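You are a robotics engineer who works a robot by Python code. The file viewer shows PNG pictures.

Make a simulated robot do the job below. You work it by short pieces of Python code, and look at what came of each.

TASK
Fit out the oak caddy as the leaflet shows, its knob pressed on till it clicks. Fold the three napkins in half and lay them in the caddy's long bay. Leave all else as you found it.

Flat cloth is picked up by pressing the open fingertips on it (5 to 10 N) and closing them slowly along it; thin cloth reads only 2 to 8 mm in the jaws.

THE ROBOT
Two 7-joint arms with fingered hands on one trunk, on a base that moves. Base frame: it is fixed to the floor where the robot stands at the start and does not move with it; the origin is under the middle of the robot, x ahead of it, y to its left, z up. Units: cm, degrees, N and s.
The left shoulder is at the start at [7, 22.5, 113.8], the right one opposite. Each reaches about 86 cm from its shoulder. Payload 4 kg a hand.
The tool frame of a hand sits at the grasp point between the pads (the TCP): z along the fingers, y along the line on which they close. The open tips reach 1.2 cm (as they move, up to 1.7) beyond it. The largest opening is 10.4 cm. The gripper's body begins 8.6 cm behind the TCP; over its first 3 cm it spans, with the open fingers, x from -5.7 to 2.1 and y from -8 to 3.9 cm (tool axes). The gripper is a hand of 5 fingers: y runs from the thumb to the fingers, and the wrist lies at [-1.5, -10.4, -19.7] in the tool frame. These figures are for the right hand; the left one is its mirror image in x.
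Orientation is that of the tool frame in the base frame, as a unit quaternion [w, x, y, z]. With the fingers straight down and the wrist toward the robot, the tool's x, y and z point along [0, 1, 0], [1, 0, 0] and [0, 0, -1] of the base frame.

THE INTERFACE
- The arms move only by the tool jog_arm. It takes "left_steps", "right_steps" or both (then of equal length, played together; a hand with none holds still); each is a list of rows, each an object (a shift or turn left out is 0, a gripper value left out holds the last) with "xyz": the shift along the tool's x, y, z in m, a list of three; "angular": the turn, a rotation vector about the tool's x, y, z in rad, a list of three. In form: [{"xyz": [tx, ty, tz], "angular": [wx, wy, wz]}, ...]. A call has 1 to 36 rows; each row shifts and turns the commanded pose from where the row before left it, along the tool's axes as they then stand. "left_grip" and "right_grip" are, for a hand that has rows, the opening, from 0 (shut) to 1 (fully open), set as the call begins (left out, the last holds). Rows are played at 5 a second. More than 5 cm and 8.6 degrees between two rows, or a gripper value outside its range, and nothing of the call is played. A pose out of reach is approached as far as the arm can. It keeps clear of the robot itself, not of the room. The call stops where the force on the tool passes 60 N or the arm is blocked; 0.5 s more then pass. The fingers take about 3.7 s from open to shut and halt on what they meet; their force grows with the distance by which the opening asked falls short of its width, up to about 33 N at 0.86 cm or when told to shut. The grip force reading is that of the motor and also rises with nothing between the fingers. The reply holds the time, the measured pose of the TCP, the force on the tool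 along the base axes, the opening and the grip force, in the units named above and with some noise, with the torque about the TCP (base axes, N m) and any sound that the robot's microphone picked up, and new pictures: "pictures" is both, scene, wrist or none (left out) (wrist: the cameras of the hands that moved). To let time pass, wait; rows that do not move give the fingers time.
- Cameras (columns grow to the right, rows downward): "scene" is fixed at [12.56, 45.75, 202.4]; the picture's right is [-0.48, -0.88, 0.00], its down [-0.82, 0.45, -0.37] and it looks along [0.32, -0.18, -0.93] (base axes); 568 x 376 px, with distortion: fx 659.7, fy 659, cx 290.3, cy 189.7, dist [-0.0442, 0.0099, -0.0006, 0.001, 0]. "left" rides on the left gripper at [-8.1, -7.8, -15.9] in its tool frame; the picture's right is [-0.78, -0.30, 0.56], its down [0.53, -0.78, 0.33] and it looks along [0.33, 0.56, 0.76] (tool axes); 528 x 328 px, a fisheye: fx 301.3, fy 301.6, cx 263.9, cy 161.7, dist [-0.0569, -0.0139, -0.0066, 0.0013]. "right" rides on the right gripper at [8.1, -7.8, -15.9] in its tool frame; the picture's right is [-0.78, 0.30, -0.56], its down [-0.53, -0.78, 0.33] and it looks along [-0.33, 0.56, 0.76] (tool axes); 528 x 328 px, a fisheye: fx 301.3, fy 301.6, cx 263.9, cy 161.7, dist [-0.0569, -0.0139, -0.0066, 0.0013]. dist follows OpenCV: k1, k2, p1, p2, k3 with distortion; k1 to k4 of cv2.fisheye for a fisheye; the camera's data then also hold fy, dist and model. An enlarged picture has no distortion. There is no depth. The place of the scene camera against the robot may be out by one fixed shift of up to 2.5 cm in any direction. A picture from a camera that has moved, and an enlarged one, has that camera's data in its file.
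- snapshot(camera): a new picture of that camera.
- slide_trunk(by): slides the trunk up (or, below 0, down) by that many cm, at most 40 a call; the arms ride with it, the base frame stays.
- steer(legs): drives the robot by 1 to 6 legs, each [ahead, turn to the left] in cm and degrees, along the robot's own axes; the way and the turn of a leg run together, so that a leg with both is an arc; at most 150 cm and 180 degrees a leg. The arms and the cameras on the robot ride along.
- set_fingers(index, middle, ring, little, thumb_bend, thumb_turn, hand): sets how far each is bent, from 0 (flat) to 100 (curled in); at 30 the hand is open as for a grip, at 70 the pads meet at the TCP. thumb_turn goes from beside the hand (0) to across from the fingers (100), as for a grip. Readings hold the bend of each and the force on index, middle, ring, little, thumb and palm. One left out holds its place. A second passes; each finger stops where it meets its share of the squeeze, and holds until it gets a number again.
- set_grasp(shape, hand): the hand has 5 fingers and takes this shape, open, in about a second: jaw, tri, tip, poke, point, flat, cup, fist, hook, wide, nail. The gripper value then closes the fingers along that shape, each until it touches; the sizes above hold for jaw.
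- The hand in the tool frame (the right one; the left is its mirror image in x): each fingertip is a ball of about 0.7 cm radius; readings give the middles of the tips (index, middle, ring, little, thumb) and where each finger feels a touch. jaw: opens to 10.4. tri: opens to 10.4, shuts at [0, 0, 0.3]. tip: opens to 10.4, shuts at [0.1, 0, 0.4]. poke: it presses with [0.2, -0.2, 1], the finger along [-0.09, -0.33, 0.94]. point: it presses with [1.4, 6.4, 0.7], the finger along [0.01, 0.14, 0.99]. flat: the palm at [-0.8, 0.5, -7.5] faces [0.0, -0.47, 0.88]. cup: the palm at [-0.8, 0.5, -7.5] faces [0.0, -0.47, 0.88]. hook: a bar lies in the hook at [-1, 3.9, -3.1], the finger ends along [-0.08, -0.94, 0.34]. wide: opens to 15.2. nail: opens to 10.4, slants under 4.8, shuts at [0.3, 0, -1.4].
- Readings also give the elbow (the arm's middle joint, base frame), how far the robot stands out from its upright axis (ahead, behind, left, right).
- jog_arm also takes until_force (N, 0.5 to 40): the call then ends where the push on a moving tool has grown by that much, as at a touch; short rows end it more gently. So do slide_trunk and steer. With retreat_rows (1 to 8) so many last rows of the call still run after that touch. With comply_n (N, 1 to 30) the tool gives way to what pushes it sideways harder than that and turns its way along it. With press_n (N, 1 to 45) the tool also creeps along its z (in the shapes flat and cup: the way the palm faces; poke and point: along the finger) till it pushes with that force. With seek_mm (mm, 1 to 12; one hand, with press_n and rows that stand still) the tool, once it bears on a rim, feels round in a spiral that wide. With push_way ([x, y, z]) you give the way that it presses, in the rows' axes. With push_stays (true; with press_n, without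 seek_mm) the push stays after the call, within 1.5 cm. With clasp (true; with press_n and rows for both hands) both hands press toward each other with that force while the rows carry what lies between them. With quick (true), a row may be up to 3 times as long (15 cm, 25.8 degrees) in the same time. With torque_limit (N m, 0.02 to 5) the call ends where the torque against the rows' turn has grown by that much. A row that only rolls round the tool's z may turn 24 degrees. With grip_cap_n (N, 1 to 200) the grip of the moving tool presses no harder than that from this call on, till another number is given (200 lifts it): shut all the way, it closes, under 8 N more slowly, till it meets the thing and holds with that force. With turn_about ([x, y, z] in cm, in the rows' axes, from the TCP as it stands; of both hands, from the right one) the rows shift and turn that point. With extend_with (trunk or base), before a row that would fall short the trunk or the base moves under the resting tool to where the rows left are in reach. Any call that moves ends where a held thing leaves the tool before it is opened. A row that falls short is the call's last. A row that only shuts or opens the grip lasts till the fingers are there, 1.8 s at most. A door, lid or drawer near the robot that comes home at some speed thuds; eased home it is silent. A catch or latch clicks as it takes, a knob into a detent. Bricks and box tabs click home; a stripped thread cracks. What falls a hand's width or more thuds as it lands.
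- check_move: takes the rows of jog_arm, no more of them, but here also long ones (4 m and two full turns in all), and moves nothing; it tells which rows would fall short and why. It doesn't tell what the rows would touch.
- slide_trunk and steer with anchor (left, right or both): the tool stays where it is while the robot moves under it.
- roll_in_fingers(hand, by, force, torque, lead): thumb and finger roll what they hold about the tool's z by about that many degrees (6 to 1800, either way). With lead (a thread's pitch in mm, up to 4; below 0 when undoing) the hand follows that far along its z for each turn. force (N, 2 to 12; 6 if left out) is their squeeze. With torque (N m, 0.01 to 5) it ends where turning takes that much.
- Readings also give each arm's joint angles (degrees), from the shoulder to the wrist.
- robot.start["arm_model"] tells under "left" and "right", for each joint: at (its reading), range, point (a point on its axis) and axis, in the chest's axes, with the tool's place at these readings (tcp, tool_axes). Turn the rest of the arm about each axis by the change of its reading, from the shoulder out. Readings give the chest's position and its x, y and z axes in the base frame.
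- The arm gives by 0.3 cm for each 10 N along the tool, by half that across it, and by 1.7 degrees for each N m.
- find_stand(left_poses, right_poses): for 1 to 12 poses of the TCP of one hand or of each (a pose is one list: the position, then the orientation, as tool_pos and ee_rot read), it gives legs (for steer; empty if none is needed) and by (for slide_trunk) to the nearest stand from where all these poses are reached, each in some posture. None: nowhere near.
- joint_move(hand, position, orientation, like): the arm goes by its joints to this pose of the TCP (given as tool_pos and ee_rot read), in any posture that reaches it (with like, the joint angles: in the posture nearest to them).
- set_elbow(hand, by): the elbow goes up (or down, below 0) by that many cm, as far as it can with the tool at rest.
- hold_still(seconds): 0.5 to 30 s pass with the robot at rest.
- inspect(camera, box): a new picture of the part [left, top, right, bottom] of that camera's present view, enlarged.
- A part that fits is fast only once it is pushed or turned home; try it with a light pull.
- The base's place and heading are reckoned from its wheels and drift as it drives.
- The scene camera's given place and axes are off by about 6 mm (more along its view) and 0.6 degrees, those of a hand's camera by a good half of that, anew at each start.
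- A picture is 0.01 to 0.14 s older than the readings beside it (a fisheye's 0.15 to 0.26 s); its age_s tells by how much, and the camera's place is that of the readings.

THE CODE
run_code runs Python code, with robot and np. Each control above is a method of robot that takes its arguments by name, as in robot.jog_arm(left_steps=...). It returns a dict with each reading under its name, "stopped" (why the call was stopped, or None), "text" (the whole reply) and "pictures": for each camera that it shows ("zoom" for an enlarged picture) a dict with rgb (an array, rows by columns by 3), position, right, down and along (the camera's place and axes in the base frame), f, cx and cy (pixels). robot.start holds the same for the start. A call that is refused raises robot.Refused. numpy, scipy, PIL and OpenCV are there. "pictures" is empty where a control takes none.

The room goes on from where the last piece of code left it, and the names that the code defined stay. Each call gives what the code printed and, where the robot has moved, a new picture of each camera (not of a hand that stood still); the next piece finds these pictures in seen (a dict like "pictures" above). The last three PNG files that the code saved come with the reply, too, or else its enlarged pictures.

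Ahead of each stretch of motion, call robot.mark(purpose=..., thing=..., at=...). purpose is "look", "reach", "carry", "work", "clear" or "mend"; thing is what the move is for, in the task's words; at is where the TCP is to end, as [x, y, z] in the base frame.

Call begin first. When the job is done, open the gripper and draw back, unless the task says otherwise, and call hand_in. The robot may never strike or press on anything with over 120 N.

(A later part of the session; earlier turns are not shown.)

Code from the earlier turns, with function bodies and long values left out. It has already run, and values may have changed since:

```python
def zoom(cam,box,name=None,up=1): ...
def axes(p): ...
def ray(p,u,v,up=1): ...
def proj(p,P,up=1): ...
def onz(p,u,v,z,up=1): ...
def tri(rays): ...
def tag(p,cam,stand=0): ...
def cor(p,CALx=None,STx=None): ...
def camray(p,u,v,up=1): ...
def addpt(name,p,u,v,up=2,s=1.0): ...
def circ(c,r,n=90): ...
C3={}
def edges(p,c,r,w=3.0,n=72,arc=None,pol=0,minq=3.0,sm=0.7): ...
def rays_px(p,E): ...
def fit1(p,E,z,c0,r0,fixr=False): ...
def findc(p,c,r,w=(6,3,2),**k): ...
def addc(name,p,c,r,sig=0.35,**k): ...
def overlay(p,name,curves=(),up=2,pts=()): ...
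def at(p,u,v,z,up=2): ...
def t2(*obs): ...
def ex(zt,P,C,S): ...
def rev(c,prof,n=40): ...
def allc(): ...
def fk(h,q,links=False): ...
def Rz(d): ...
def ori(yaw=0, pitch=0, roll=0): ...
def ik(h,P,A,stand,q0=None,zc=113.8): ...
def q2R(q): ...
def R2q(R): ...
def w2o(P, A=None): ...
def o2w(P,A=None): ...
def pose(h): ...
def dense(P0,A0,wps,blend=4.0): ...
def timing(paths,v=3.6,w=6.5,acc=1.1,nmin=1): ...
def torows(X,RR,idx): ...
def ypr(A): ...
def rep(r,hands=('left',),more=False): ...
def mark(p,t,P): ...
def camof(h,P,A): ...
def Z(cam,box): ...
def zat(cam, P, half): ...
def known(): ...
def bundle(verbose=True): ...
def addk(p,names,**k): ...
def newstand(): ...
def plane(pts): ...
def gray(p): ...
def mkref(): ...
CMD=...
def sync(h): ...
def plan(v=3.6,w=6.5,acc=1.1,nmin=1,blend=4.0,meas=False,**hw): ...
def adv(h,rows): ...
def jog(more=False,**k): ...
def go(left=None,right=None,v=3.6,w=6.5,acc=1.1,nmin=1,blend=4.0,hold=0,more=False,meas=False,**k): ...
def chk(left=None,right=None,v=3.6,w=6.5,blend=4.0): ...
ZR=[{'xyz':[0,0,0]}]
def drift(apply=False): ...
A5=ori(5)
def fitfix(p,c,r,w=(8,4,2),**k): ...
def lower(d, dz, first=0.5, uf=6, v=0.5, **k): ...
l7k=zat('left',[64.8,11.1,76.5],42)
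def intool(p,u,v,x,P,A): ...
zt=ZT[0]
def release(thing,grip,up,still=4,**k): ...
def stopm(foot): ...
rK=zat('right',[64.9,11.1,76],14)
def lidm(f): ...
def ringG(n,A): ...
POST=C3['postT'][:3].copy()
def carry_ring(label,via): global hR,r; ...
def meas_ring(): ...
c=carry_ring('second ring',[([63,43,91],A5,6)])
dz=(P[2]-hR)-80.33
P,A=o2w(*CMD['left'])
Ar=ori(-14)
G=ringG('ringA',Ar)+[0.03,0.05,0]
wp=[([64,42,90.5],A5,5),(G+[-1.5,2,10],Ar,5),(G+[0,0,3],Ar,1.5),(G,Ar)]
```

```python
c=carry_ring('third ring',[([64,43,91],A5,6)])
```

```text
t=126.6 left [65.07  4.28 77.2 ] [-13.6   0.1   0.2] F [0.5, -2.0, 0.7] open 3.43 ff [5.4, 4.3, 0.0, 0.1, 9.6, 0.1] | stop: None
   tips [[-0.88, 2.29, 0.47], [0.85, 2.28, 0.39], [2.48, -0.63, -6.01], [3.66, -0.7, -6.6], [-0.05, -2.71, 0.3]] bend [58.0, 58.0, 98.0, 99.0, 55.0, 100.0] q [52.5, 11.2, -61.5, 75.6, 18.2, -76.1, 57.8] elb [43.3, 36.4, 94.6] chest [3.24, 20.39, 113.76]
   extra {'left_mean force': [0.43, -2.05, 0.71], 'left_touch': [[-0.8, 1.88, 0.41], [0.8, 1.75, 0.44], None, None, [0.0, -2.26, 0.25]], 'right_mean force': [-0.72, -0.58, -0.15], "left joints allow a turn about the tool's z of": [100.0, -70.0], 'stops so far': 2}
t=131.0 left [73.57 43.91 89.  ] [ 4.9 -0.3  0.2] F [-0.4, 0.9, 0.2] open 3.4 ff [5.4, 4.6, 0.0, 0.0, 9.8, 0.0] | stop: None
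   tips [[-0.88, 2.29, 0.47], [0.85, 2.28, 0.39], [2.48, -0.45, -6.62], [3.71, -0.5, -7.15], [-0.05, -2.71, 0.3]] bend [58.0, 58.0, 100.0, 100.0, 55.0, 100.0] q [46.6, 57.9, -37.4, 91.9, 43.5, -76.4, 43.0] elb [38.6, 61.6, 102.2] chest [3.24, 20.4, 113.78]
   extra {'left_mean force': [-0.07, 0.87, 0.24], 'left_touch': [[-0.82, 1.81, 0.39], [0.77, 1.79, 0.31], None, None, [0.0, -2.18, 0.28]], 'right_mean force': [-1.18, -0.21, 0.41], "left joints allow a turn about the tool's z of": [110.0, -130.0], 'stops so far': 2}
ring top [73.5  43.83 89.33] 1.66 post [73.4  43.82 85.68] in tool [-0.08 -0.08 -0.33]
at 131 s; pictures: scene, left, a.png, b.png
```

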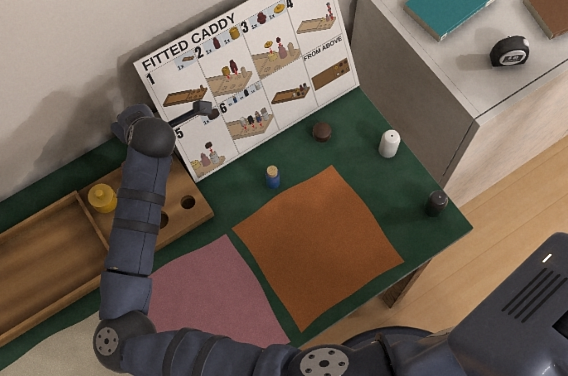

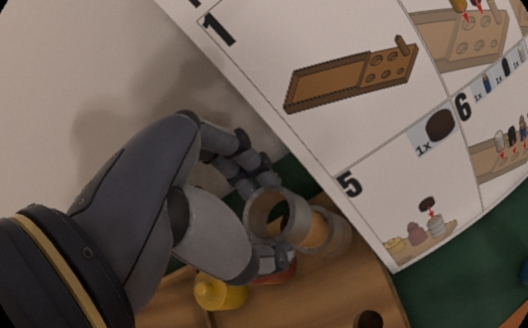

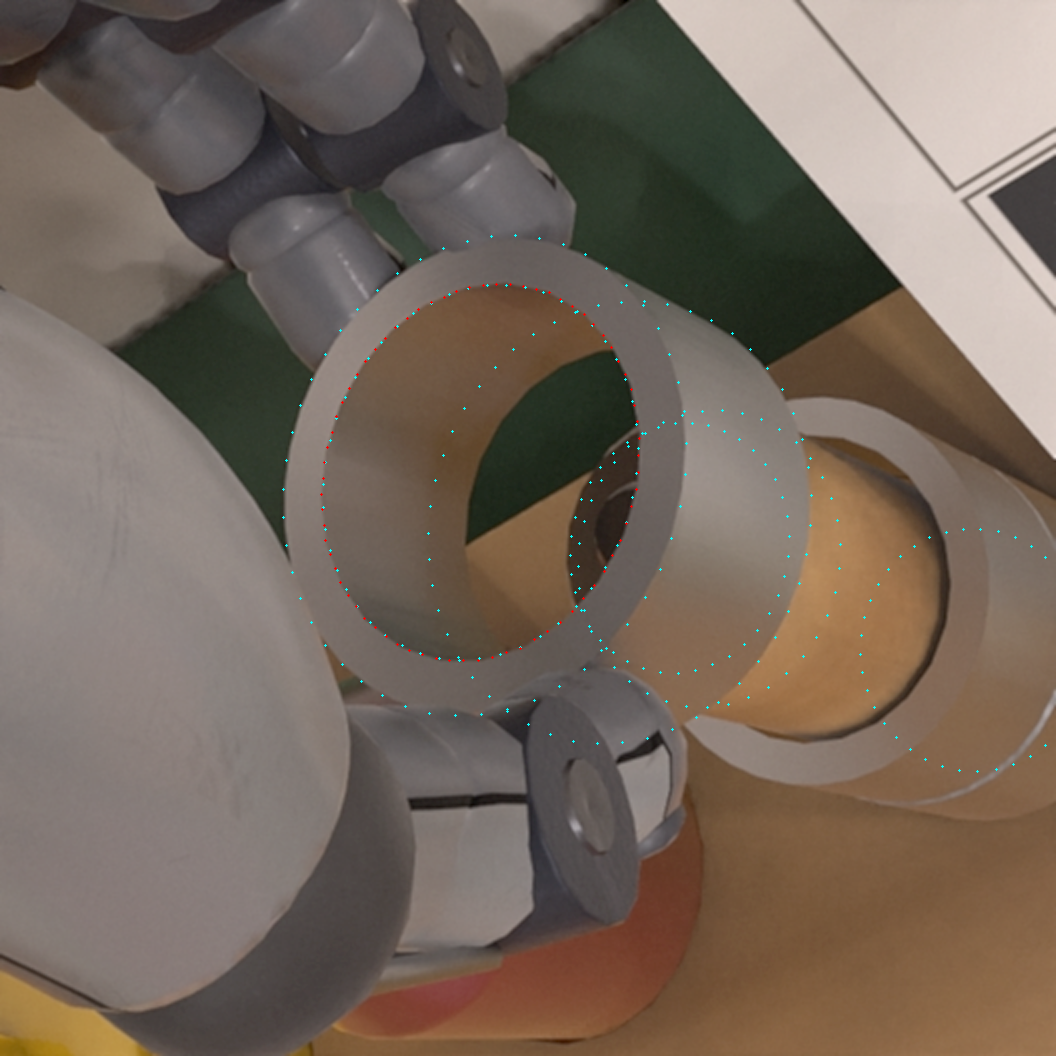

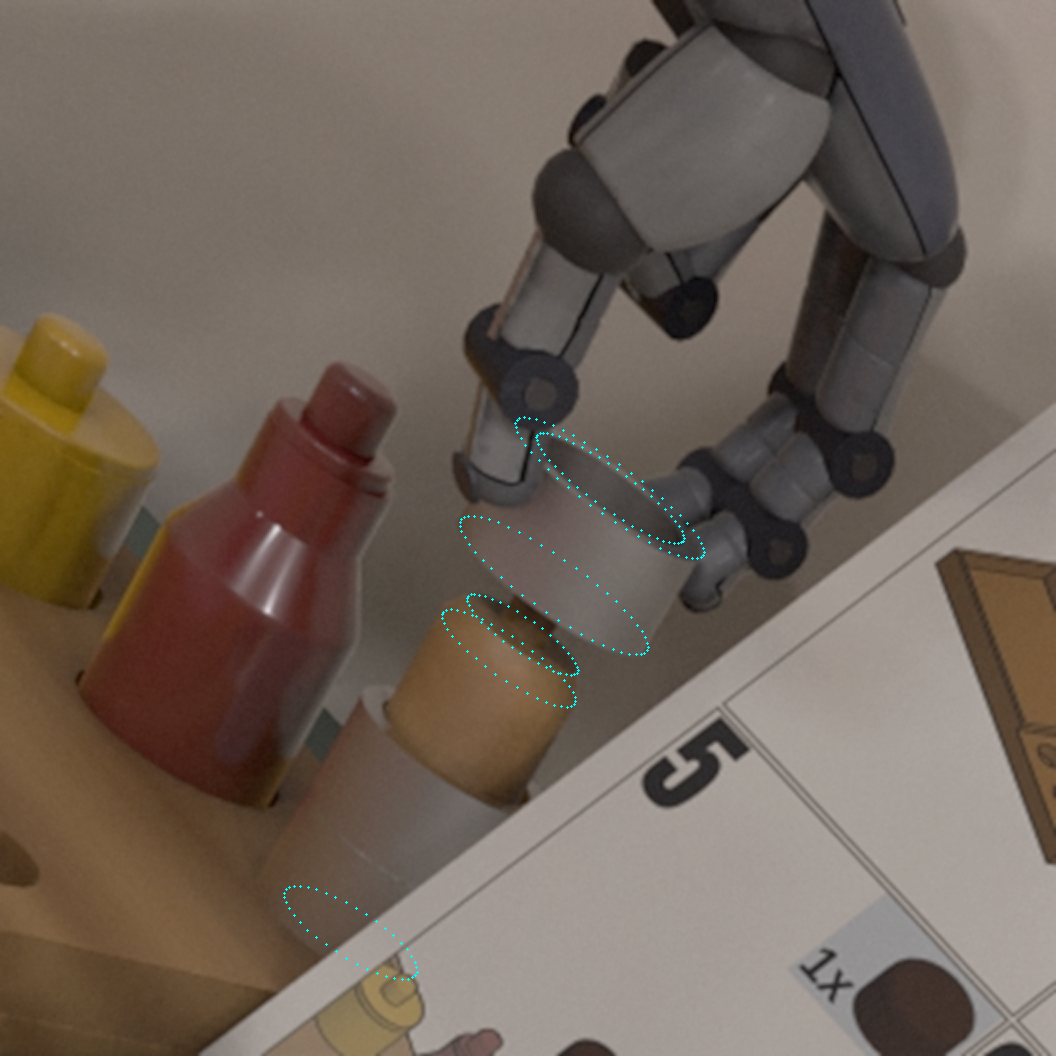

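```python
cK,rK_,E=findc(l7k,[64.98,11.0,zt+0.0],2.0,w=(10,5,3),arc=[(150,290)],minq=1.5); print(cK,rK_)
sK=zat('scene',[65,11,76],18); cK2,rK2,E2=findc(sK,[64.98,11.0,zt],2.0,w=(8,4,3),arc=[(90,215)],minq=1.0); print(cK2,rK2)
prof=[(2.0,0),(2.0,1.55),(1.88,1.85),(1.6,2.0)]
def knobm(f,n=50): return [circ(np.array(f)+[0,0,z],rr,n) for rr,z in prof]
overlay(l7k,'a.png',knobm(cK),pts=[E]); overlay(sK,'b.png',knobm(cK),pts=[E2]); overlay(rK,'c.png',knobm(cK))
P,A=pose('left'); dz=(P[2]-hR)-82.72
r=lower(POST-c,dz,first=0.8,uf=7,v=0.5)
print('ring foot',pose('left')[0][2]-hR)
```

```text
[64.96 11.01 75.14] 2.013232002221153
[64.87 11.   75.14] 1.9902891226997395
t=133.5 left [73.46 43.85 84.81] [ 4.9 -0.2  0.1] F [1.0, -1.2, 1.7] open 3.4 ff [5.4, 4.4, 0.0, 0.0, 9.7, 0.0] | stop: None
   extra {'left_touch': [[-0.77, 1.84, 0.41], [0.71, 1.8, 0.48], None, None, [-0.05, -2.23, 0.33]], "left joints allow a turn about the tool's z of": [110.0, -120.0], 'stops so far': 2}
ring foot 82.75212197804086
at 133 s; pictures: scene, left, a.png, b.png, c.png
```

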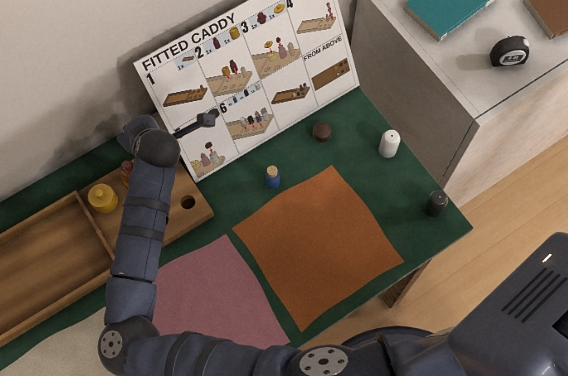

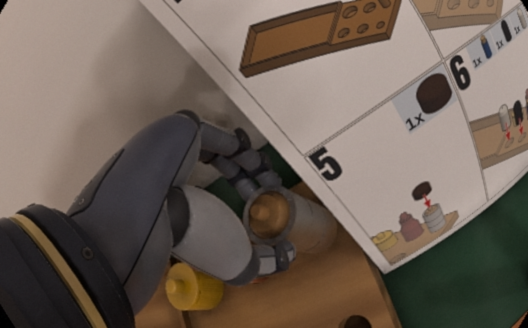

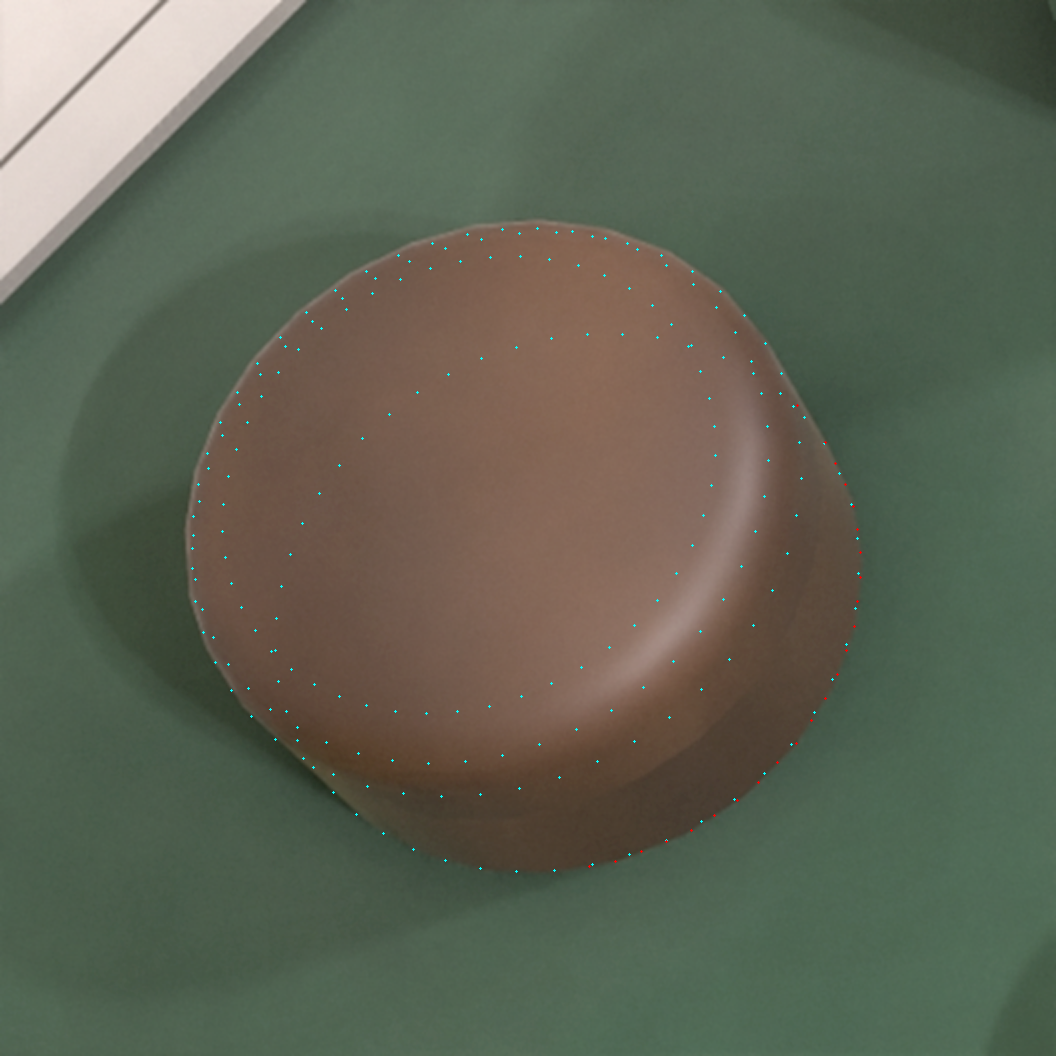

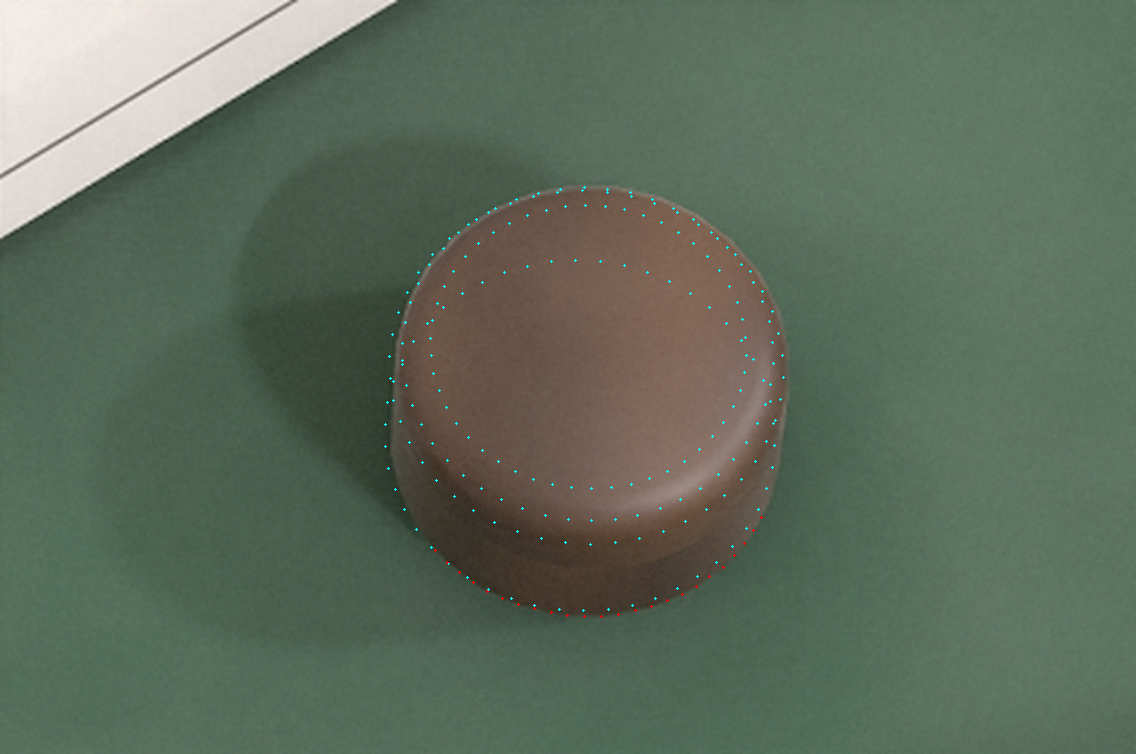

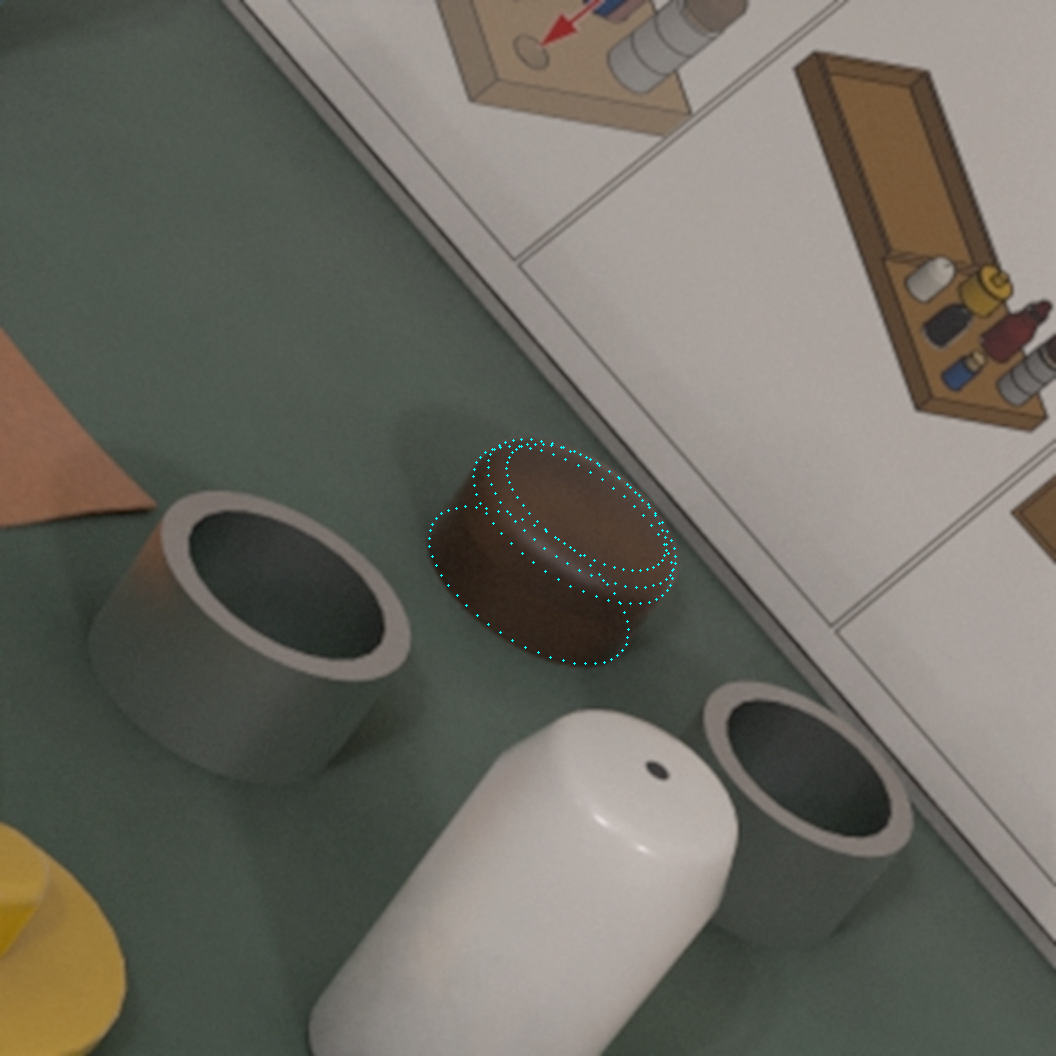

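```python
P,A=o2w(*CMD['left'])
r=release('third ring',0.5,89.0-P[2],still=3)
Ak=ori(-15); KN=np.array([64.93,11.0,76.57]); G=KN-Ak@np.array([0.03,-0.1,0])
mark('reach','knob',G)
wp=[([64,42,90.5],A5,5),(G+[-1.5,2,10],Ak,5),(G+[0,0,3],Ak,1.5),(G,Ak)]
r=go(left=wp,hold=2,more=True)
lk=zat('left',KN,65); overlay(lk,'a.png',knobm([64.93,11.0,zt])); overlay(zat('scene',[73,47,82],32),'b.png')
print(pose('left')[1].T@(KN-pose('left')[0]))
```

```text
t=136.1 left [73.45 43.87 89.01] [ 4.9 -0.2  0.2] F [-0.5, 0.7, 1.0] open 5.17 ff [0.0, 0.0, 0.0, 0.1, 0.1, 0.1] | stop: None
   extra {"left joints allow a turn about the tool's z of": [110.0, -130.0], 'stops so far': 2}
t=140.1 left [65.05 10.98 76.56] [-14.9  -0.3   0.2] F [1.2, -1.0, -0.2] open 5.17 ff [0.1, 0.1, 0.0, 0.0, 0.0, 0.0] | stop: None
   tips [[-0.84, 3.31, 0.43], [0.87, 3.32, 0.36], [2.46, -0.68, -5.55], [3.58, -0.79, -6.16], [0.01, -3.4, 0.3]] bend [50.0, 50.0, 95.0, 96.0, 49.0, 100.0] q [48.2, 21.8, -59.0, 85.9, 21.0, -75.3, 54.8] elb [42.7, 42.9, 93.7] chest [3.24, 20.39, 113.74]
   extra {'left_mean force': [0.72, -0.89, -0.24], 'right_mean force': [-0.86, 0.67, 1.0], "left joints allow a turn about the tool's z of": [120.0, -100.0], 'stops so far': 2}
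[-0.01 -0.12 -0.01]
at 140 s; pictures: scene, left, a.png, b.png
```

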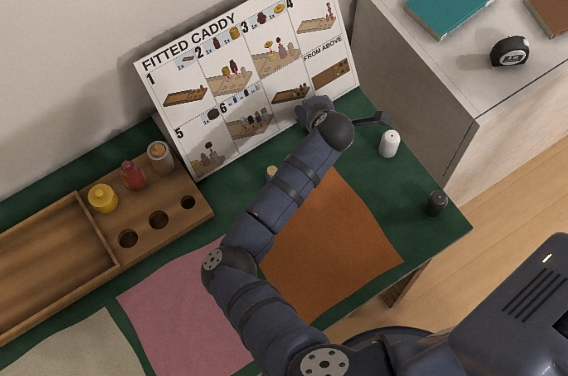

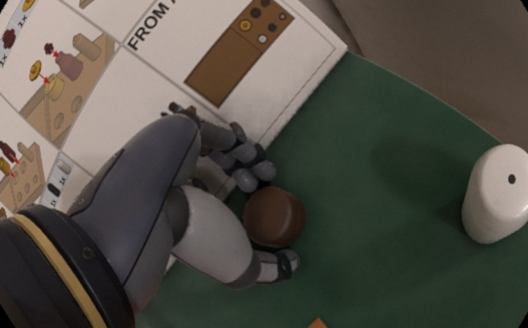

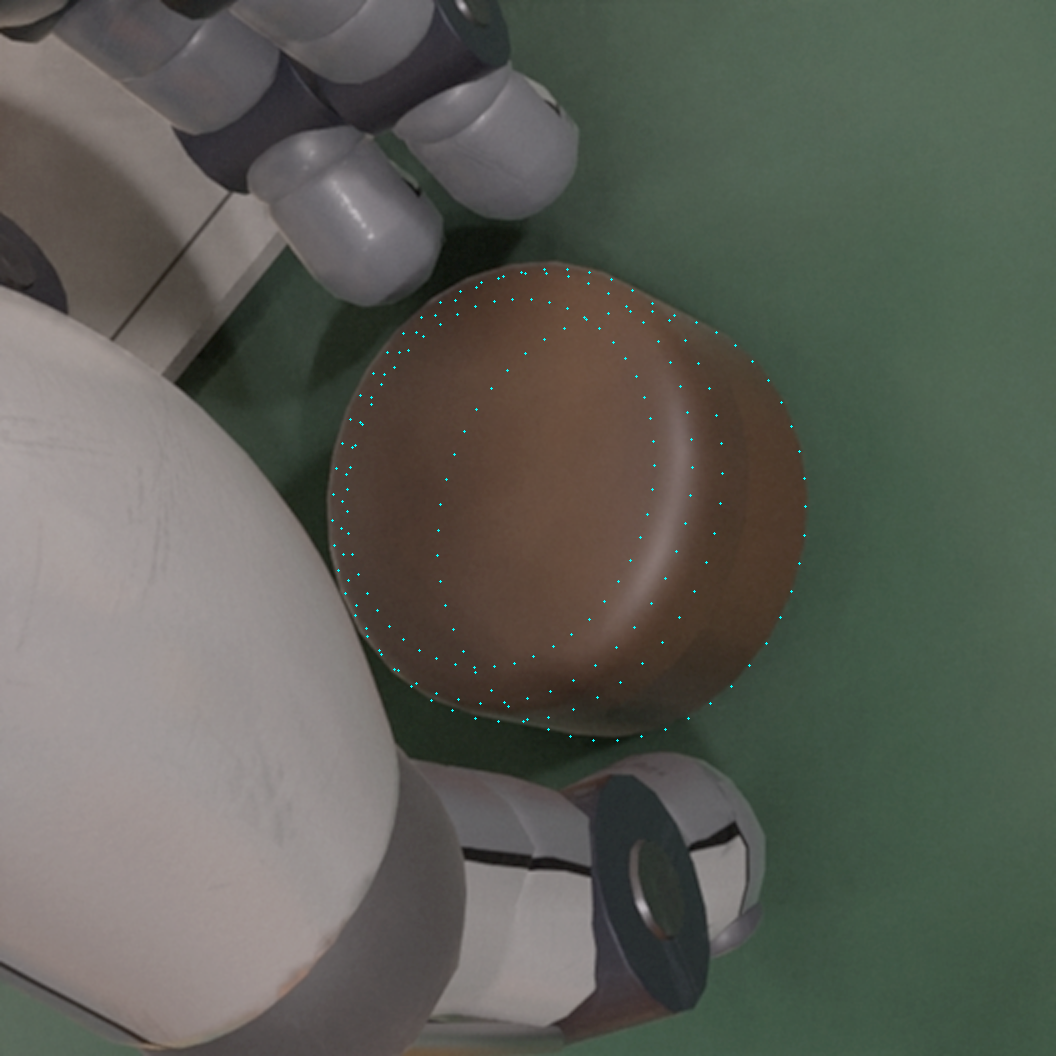

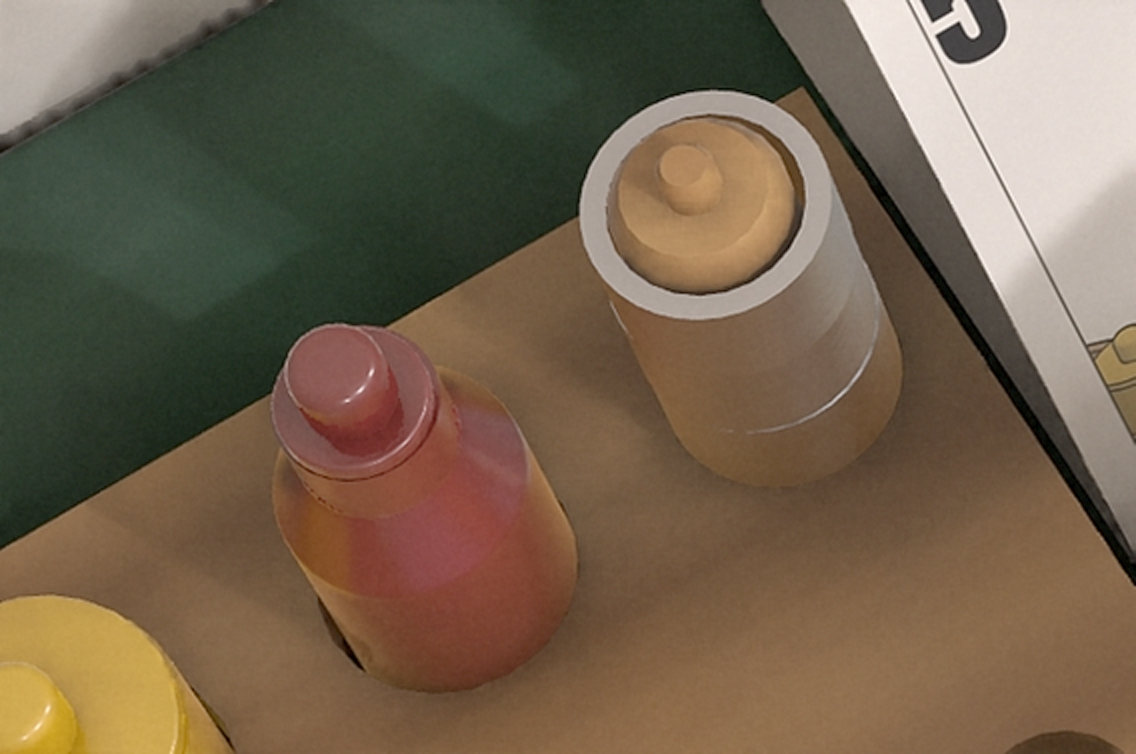

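```python
sT=zat('scene',[73.4,43.8,85],16)
cR,rR,E=findc(sT,[73.42,43.78,85.07],2.11,pol=-1,w=(10,4,2)); cT,rT,E2=findc(sT,POST,1.24,w=(5,3),minq=1.0)
print('top ring',cR,rR,'post top',cT,rT); dRP=cT-cR
r=jog(True,left_steps=ZR,left_grip=0.0,grip_cap_n=28)
P,A=pose('left'); hK=P[2]-zt; offK=np.array([0.0,-0.08,0])
H=np.r_[POST[:2],87.05+hK]-A5@offK
mark('carry','knob onto the post',H-[0,0,1.4])
r=go(left=[(P+[-0.5,0,9],A,4),([64,43,91],A5,6),(H+[0,0,1.3],A5,1),(H,A5)],hold=3,more=True)
P,A=pose('left'); f0=np.r_[(P+A@offK)[:2],P[2]-hK]
l16=zat('left',f0,55); r16=zat('right',f0,10)
cb,E2=fitfix(l16,f0,2.0,arc=[(170,290)],minq=1.5)
print('knob foot',cb,'TCP',P,'in tool',A.T@(cb-P))
cur=knobm(cb)+[circ(cR,2.11,50),circ(cR,1.65,50),circ(POST,1.24,40),circ(POST+[0,0,0.86],0.38,20),circ(POST,0.5,20)]
overlay(l16,'a.png',cur,pts=[E2]); overlay(r16,'b.png',cur)
```

```text
top ring [73.33 43.74 85.07] 2.098921269230506 post top [73.42 43.81 85.68] 1.265686511303968
t=141.8 left [65.04 10.96 76.53] [-14.9  -0.3   0.2] F [1.1, -0.6, -0.6] open 2.86 ff [11.1, 10.0, 0.0, 0.1, 20.8, 0.0] | stop: None
   tips [[-0.86, 2.16, 0.4], [0.9, 2.21, 0.37], [2.58, -0.62, -6.05], [3.6, -0.71, -6.71], [0.11, -2.48, 0.28]] bend [58.0, 59.0, 99.0, 100.0, 57.0, 100.0] q [48.2, 21.8, -59.0, 85.8, 21.0, -75.3, 54.8] elb [42.7, 42.9, 93.7] chest [3.24, 20.39, 113.74]
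   extra {'left_mean force': [1.03, -0.64, -0.55], 'left_touch': [[-0.68, 1.83, 0.41], [0.63, 1.84, 0.35], None, None, [0.02, -1.99, 0.3]], 'right_mean force': [-0.87, 0.7, 1.01], "left joints allow a turn about the tool's z of": [120.0, -100.0], 'stops so far': 2}
t=146.0 left [73.55 43.79 88.45] [ 5.  -0.2  0.2] F [1.0, -1.0, 1.2] open 2.69 ff [16.2, 14.1, 0.1, 0.1, 28.0, 0.1] | stop: None
   tips [[-0.86, 2.16, 0.4], [0.9, 2.21, 0.37], [2.48, -0.47, -6.48], [3.81, -0.58, -6.99], [-0.03, -2.46, 0.29]] bend [58.0, 59.0, 100.0, 100.0, 56.0, 100.0] q [45.2, 57.2, -36.1, 91.9, 42.3, -76.3, 42.9] elb [38.5, 61.4, 101.7] chest [3.24, 20.4, 113.81]
   extra {'left_mean force': [1.02, -1.11, 0.85], 'left_touch': [[-0.79, 1.75, 0.44], [0.71, 1.82, 0.45], None, None, [-0.02, -1.94, 0.3]], 'right_mean force': [-0.81, 0.15, -0.63], "left joints allow a turn about the tool's z of": [110.0, -130.0], 'stops so far': 2}
knob foot [73.52 43.79 87.06] TCP [73.55 43.79 88.45] in tool [-0.01 -0.02  1.39]
at 146 s; pictures: scene, left, a.png, b.png
```

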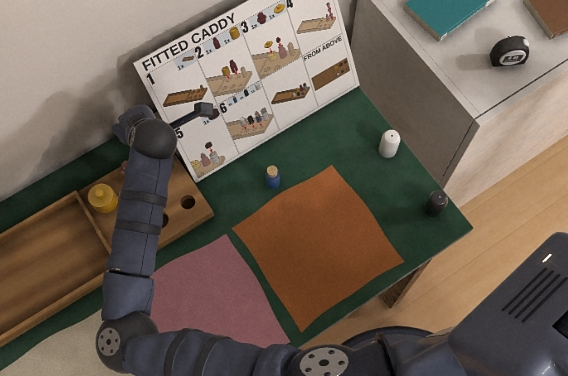

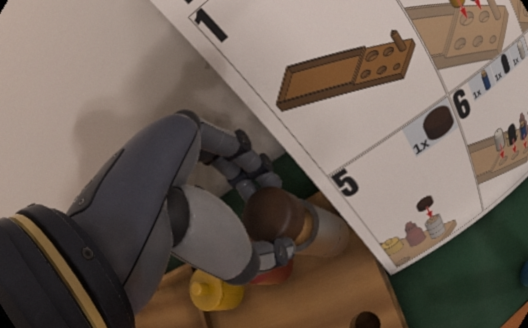

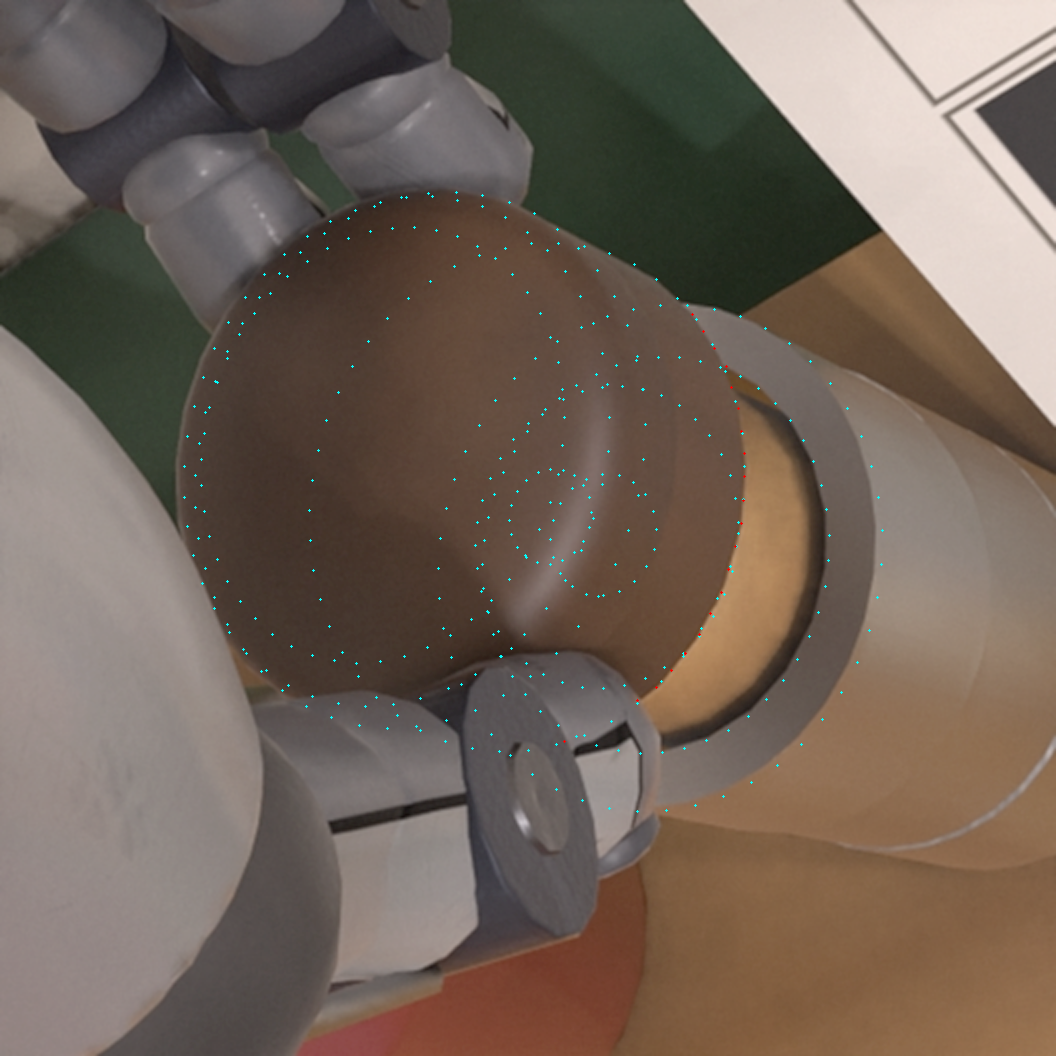

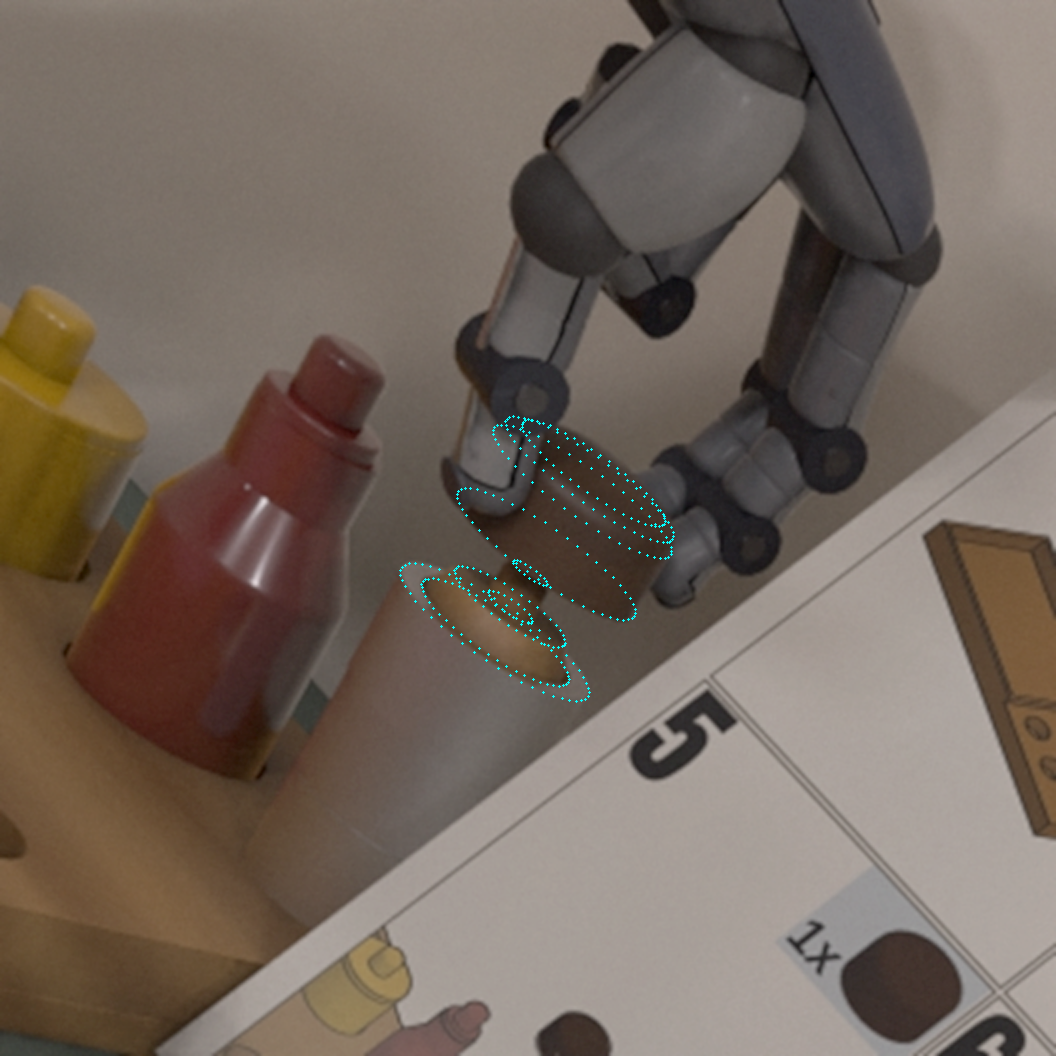

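```python
cr2,E=fitfix(l16,cR,2.11,arc=[(175,300)],minq=1.5); print(cr2)
tgt=0.5*(POST+cr2+dRP)
mark('work','knob pressed on till it clicks',np.r_[POST[:2],85.68+hK])
r=lower(tgt-cb,1.5,first=0.3,uf=9,v=0.25,more=True)
print('knob foot z',pose('left')[0][2]-hK); print(r['text'][-400:])
overlay(zat('right',POST,8),'a.png')
```

```text
[73.39 43.78 85.07]
t=148.0 left [73.42 43.86 87.2 ] [5.  0.  0.2] F [0.8, -1.9, 5.6] open 2.69 ff [15.9, 14.5, 0.0, 0.0, 28.6, 0.0] | stop: None
   tips [[-0.94, 2.06, 0.39], [0.9, 2.21, 0.37], [2.48, -0.47, -6.48], [3.81, -0.58, -6.99], [-0.05, -2.52, 0.32]] bend [59.0, 59.0, 100.0, 100.0, 56.0, 100.0] q [44.7, 57.9, -37.9, 91.7, 42.3, -74.2, 44.1] elb [38.2, 61.7, 101.6] chest [3.19, 20.38, 113.71]
   extra {'left_touch': [[-0.72, 1.79, 0.39], [0.69, 1.88, 0.28], None, None, [-0.07, -1.97, 0.33]], "left joints allow a turn about the tool's z of": [110.0, -130.0], 'stops so far': 2}
knob foot z 85.81212197804086
85.5, 123.3, 150.7, -50.2, -68.6]
right_elbow: [-16.9, -29.3, 114.6]
left joints allow a turn about the tool's z of: [110.0, -130.0]
trunk travel left (down, up): [-63.3, 30.7]
robot x, y, heading: [3.38, 20.42, -17.1]
stands out: [66.0, 27.0, 57.0, 59.0]
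chest position: [3.19, 20.38, 113.71]
chest axes: [[0.9551, -0.2963, 0.0003], [0.2963, 0.9551, 0.0003], [-0.0004, -0.0002, 1.0]]
stops so far: 2
at 148 s; pictures: scene, left, a.png
```

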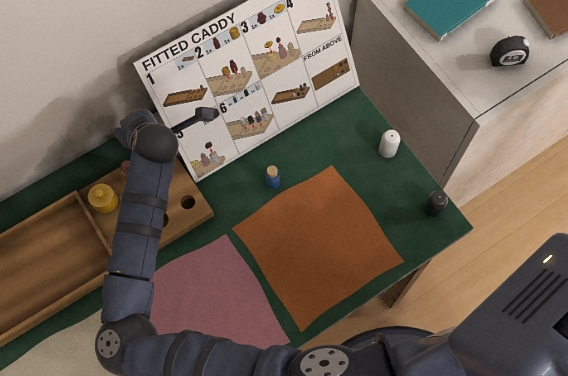

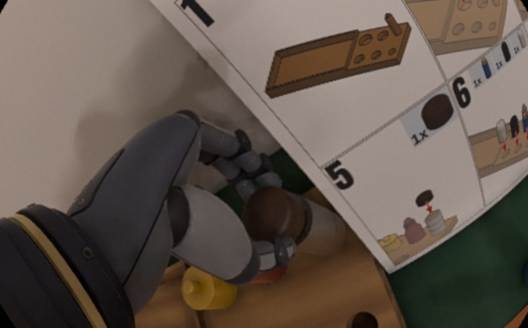

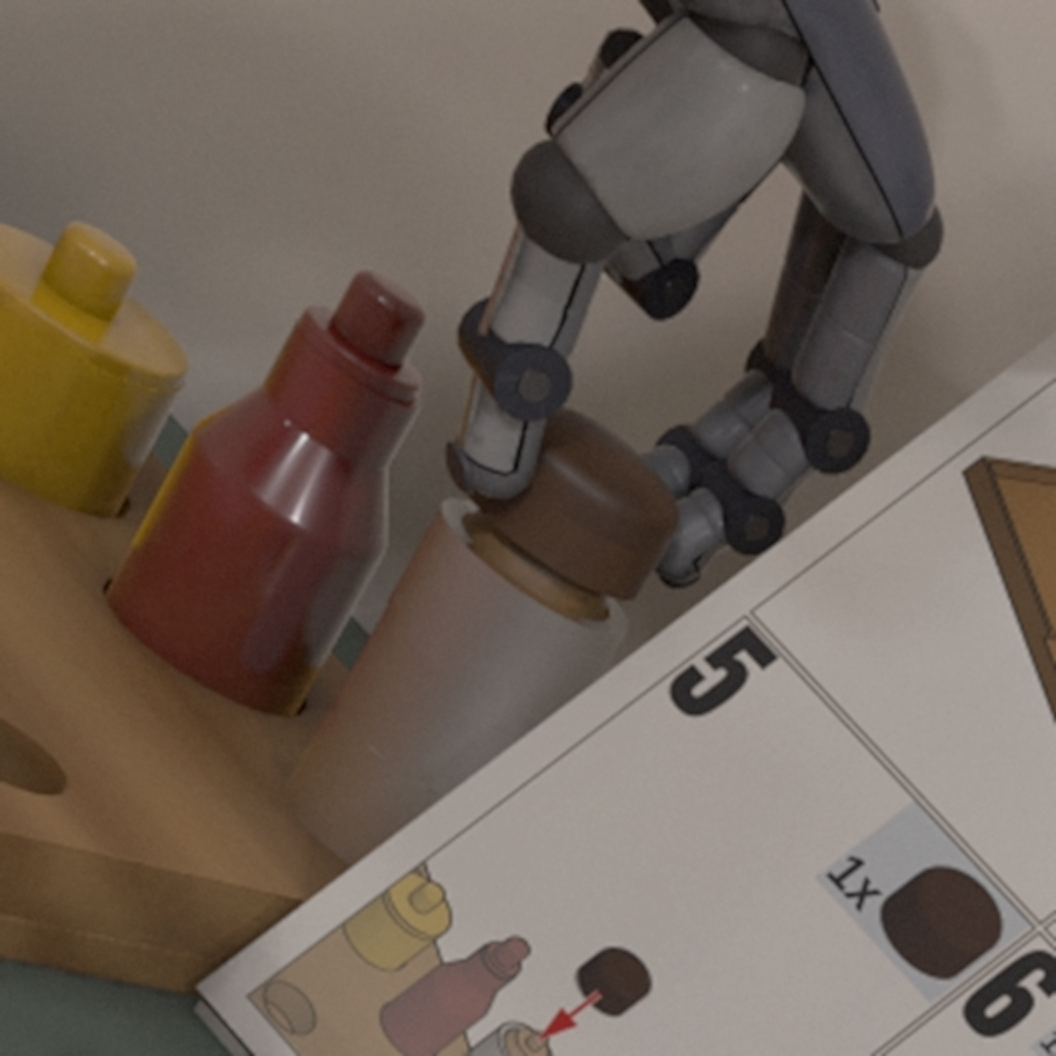

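```python
r=jog(True,left_steps=ZR*8,press_n=22)
print('knob foot z',pose('left')[0][2]-hK); print(r['text'][-500:])
overlay(zat('right',POST,8),'a.png')
```

```text
t=149.9 left [73.51 43.79 86.61] [ 4.9  0.8 -0. ] F [-1.6, -1.6, 18.7] open 2.72 ff [14.8, 14.2, 0.0, 0.0, 28.7, 0.1] | stop: None
   tips [[-1.02, 2.05, 0.47], [0.96, 2.14, 0.32], [2.48, -0.47, -6.48], [3.81, -0.58, -6.99], [-0.05, -2.52, 0.32]] bend [60.0, 61.0, 100.0, 100.0, 56.0, 100.0] q [43.6, 57.7, -37.9, 91.3, 41.4, -72.3, 44.5] elb [38.0, 61.7, 101.3] chest [2.95, 20.29, 113.71]
   extra {'left_mean force': [-0.09, -1.19, 15.54], 'left_touch': [[-0.78, 1.6, 0.37], [0.71, 1.66, 0.37], None, None, [0.02, -2.08, 0.25]], 'right_mean force': [-0.82, 0.32, 0.39], "left joints allow a turn about the tool's z of": [110.0, -120.0], 'heard': 'snap', 'stops so far': 2}
knob foot z 85.22212197804086
, -0.03], [-4.34, 5.75, -1.89], [-0.02, -5.93, 0.2]]
right_joint angles: [86.6, 113.9, -85.6, 123.3, 150.7, -50.2, -68.6]
right_elbow: [-16.9, -29.3, 114.6]
left joints allow a turn about the tool's z of: [110.0, -120.0]
trunk travel left (down, up): [-63.3, 30.7]
robot x, y, heading: [3.38, 20.42, -17.1]
stands out: [66.0, 27.0, 57.0, 60.0]
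chest position: [2.95, 20.29, 113.71]
chest axes: [[0.9551, -0.2963, 0.0022], [0.2963, 0.9551, 0.0019], [-0.0027, -0.0011, 1.0]]
heard: snap
stops so far: 2
at 150 s; pictures: scene, left, a.png
```

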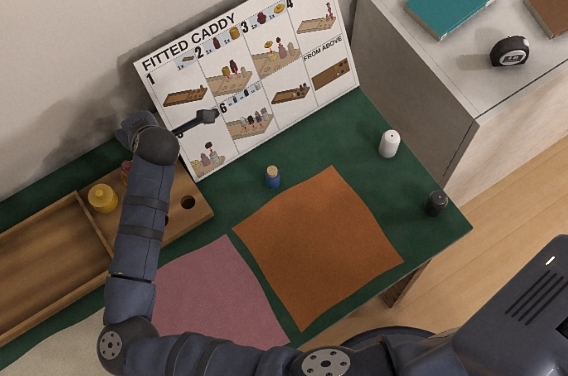

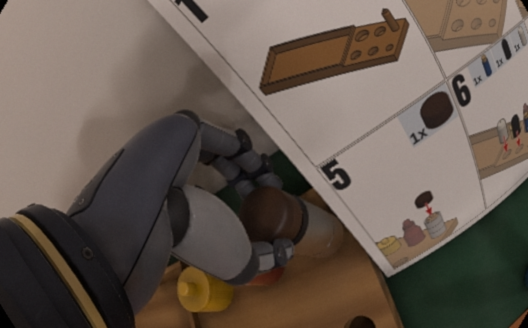

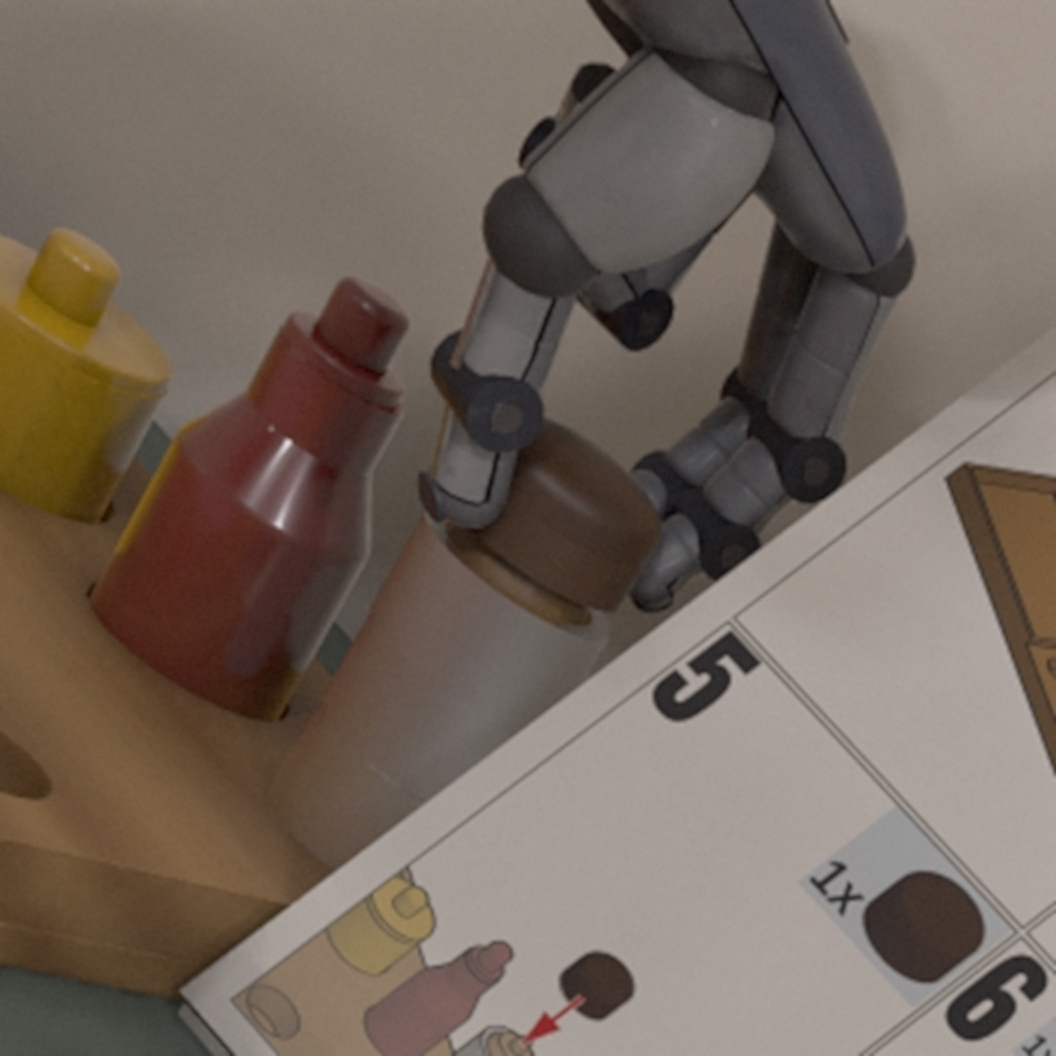

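```python
r=robot.snapshot(camera='scene'); print(r.keys())
if 'left_tool_pos' in r: rep(r)
else: print(r['text'])
```

```text
dict_keys(['stopped', 'text', 'taken', 'pictures'])
taken
at 150 s; pictures: none, as the robot has not moved
```

```python
r=rep(robot.hold_still(seconds=0.5)); print(r['chest position']); sync('left')
```

```text
t=150.4 left [73.51 43.79 86.58] [ 4.9  0.9 -0.1] F [-1.5, -1.6, 18.4] open 2.72 ff [14.9, 14.8, 0.0, 0.0, 28.6, 0.0] | stop: None
   extra {'left_mean force': [-1.54, -1.59, 18.4], 'left_touch': [[-0.82, 1.64, 0.46], [0.65, 1.68, 0.5], None, None, [-0.04, -2.08, 0.25]], 'right_mean force': [-0.32, 0.36, 0.87], 'stops so far': 2}
[2.95, 20.29, 113.71]
at 150 s; pictures: scene
```

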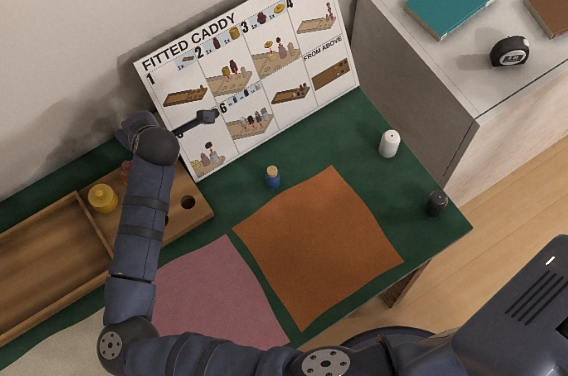

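```python
mark('work','knob: light pull to check it holds',pose('left')[0]+[0,0,0.6])
up=lambda dz,n: [{'xyz':[0,0,-dz/100/n]}]*n
r=jog(left_steps=up(0.6,3)+ZR*2); print(r['left_mean force'])
F=r['left_mean force'][2]
need=max(0.1,min(0.6,(F+3.0)*0.045))
r=jog(left_steps=up(need,2)+ZR*2); print(need,r['left_mean force'],r['chest position'])
overlay(zat('right',POST,8),'a.png')
```

```text
t=151.5 left [73.51 43.8  86.63] [ 5.   0.6 -0.1] F [-0.8, -2.4, 11.5] open 2.65 ff [15.1, 13.9, 0.0, 0.1, 27.6, 0.0] | stop: None
   extra {'left_mean force': [-0.92, -2.37, 11.77], 'left_touch': [[-0.77, 1.61, 0.37], [0.69, 1.66, 0.38], None, None, [0.0, -2.2, 0.2]], 'right_mean force': [0.28, 0.11, 0.05], "left joints allow a turn about the tool's z of": [110.0, -120.0], 'stops so far': 2}
[-0.92, -2.37, 11.77]
t=152.4 left [73.49 43.79 86.69] [ 4.8  0.2 -0.1] F [0.7, -3.2, 4.2] open 2.55 ff [15.2, 13.3, 0.0, 0.0, 27.3, 0.0] | stop: None
   extra {'left_mean force': [0.61, -3.16, 4.59], 'left_touch': [[-0.81, 1.72, 0.33], [0.66, 1.73, 0.37], None, None, [-0.03, -1.94, 0.17]], 'right_mean force': [0.3, -0.04, 0.27], "left joints allow a turn about the tool's z of": [110.0, -130.0], 'stops so far': 2}
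0.6 [0.61, -3.16, 4.59] [3.2, 20.36, 113.7]
at 152 s; pictures: scene, a.png
```

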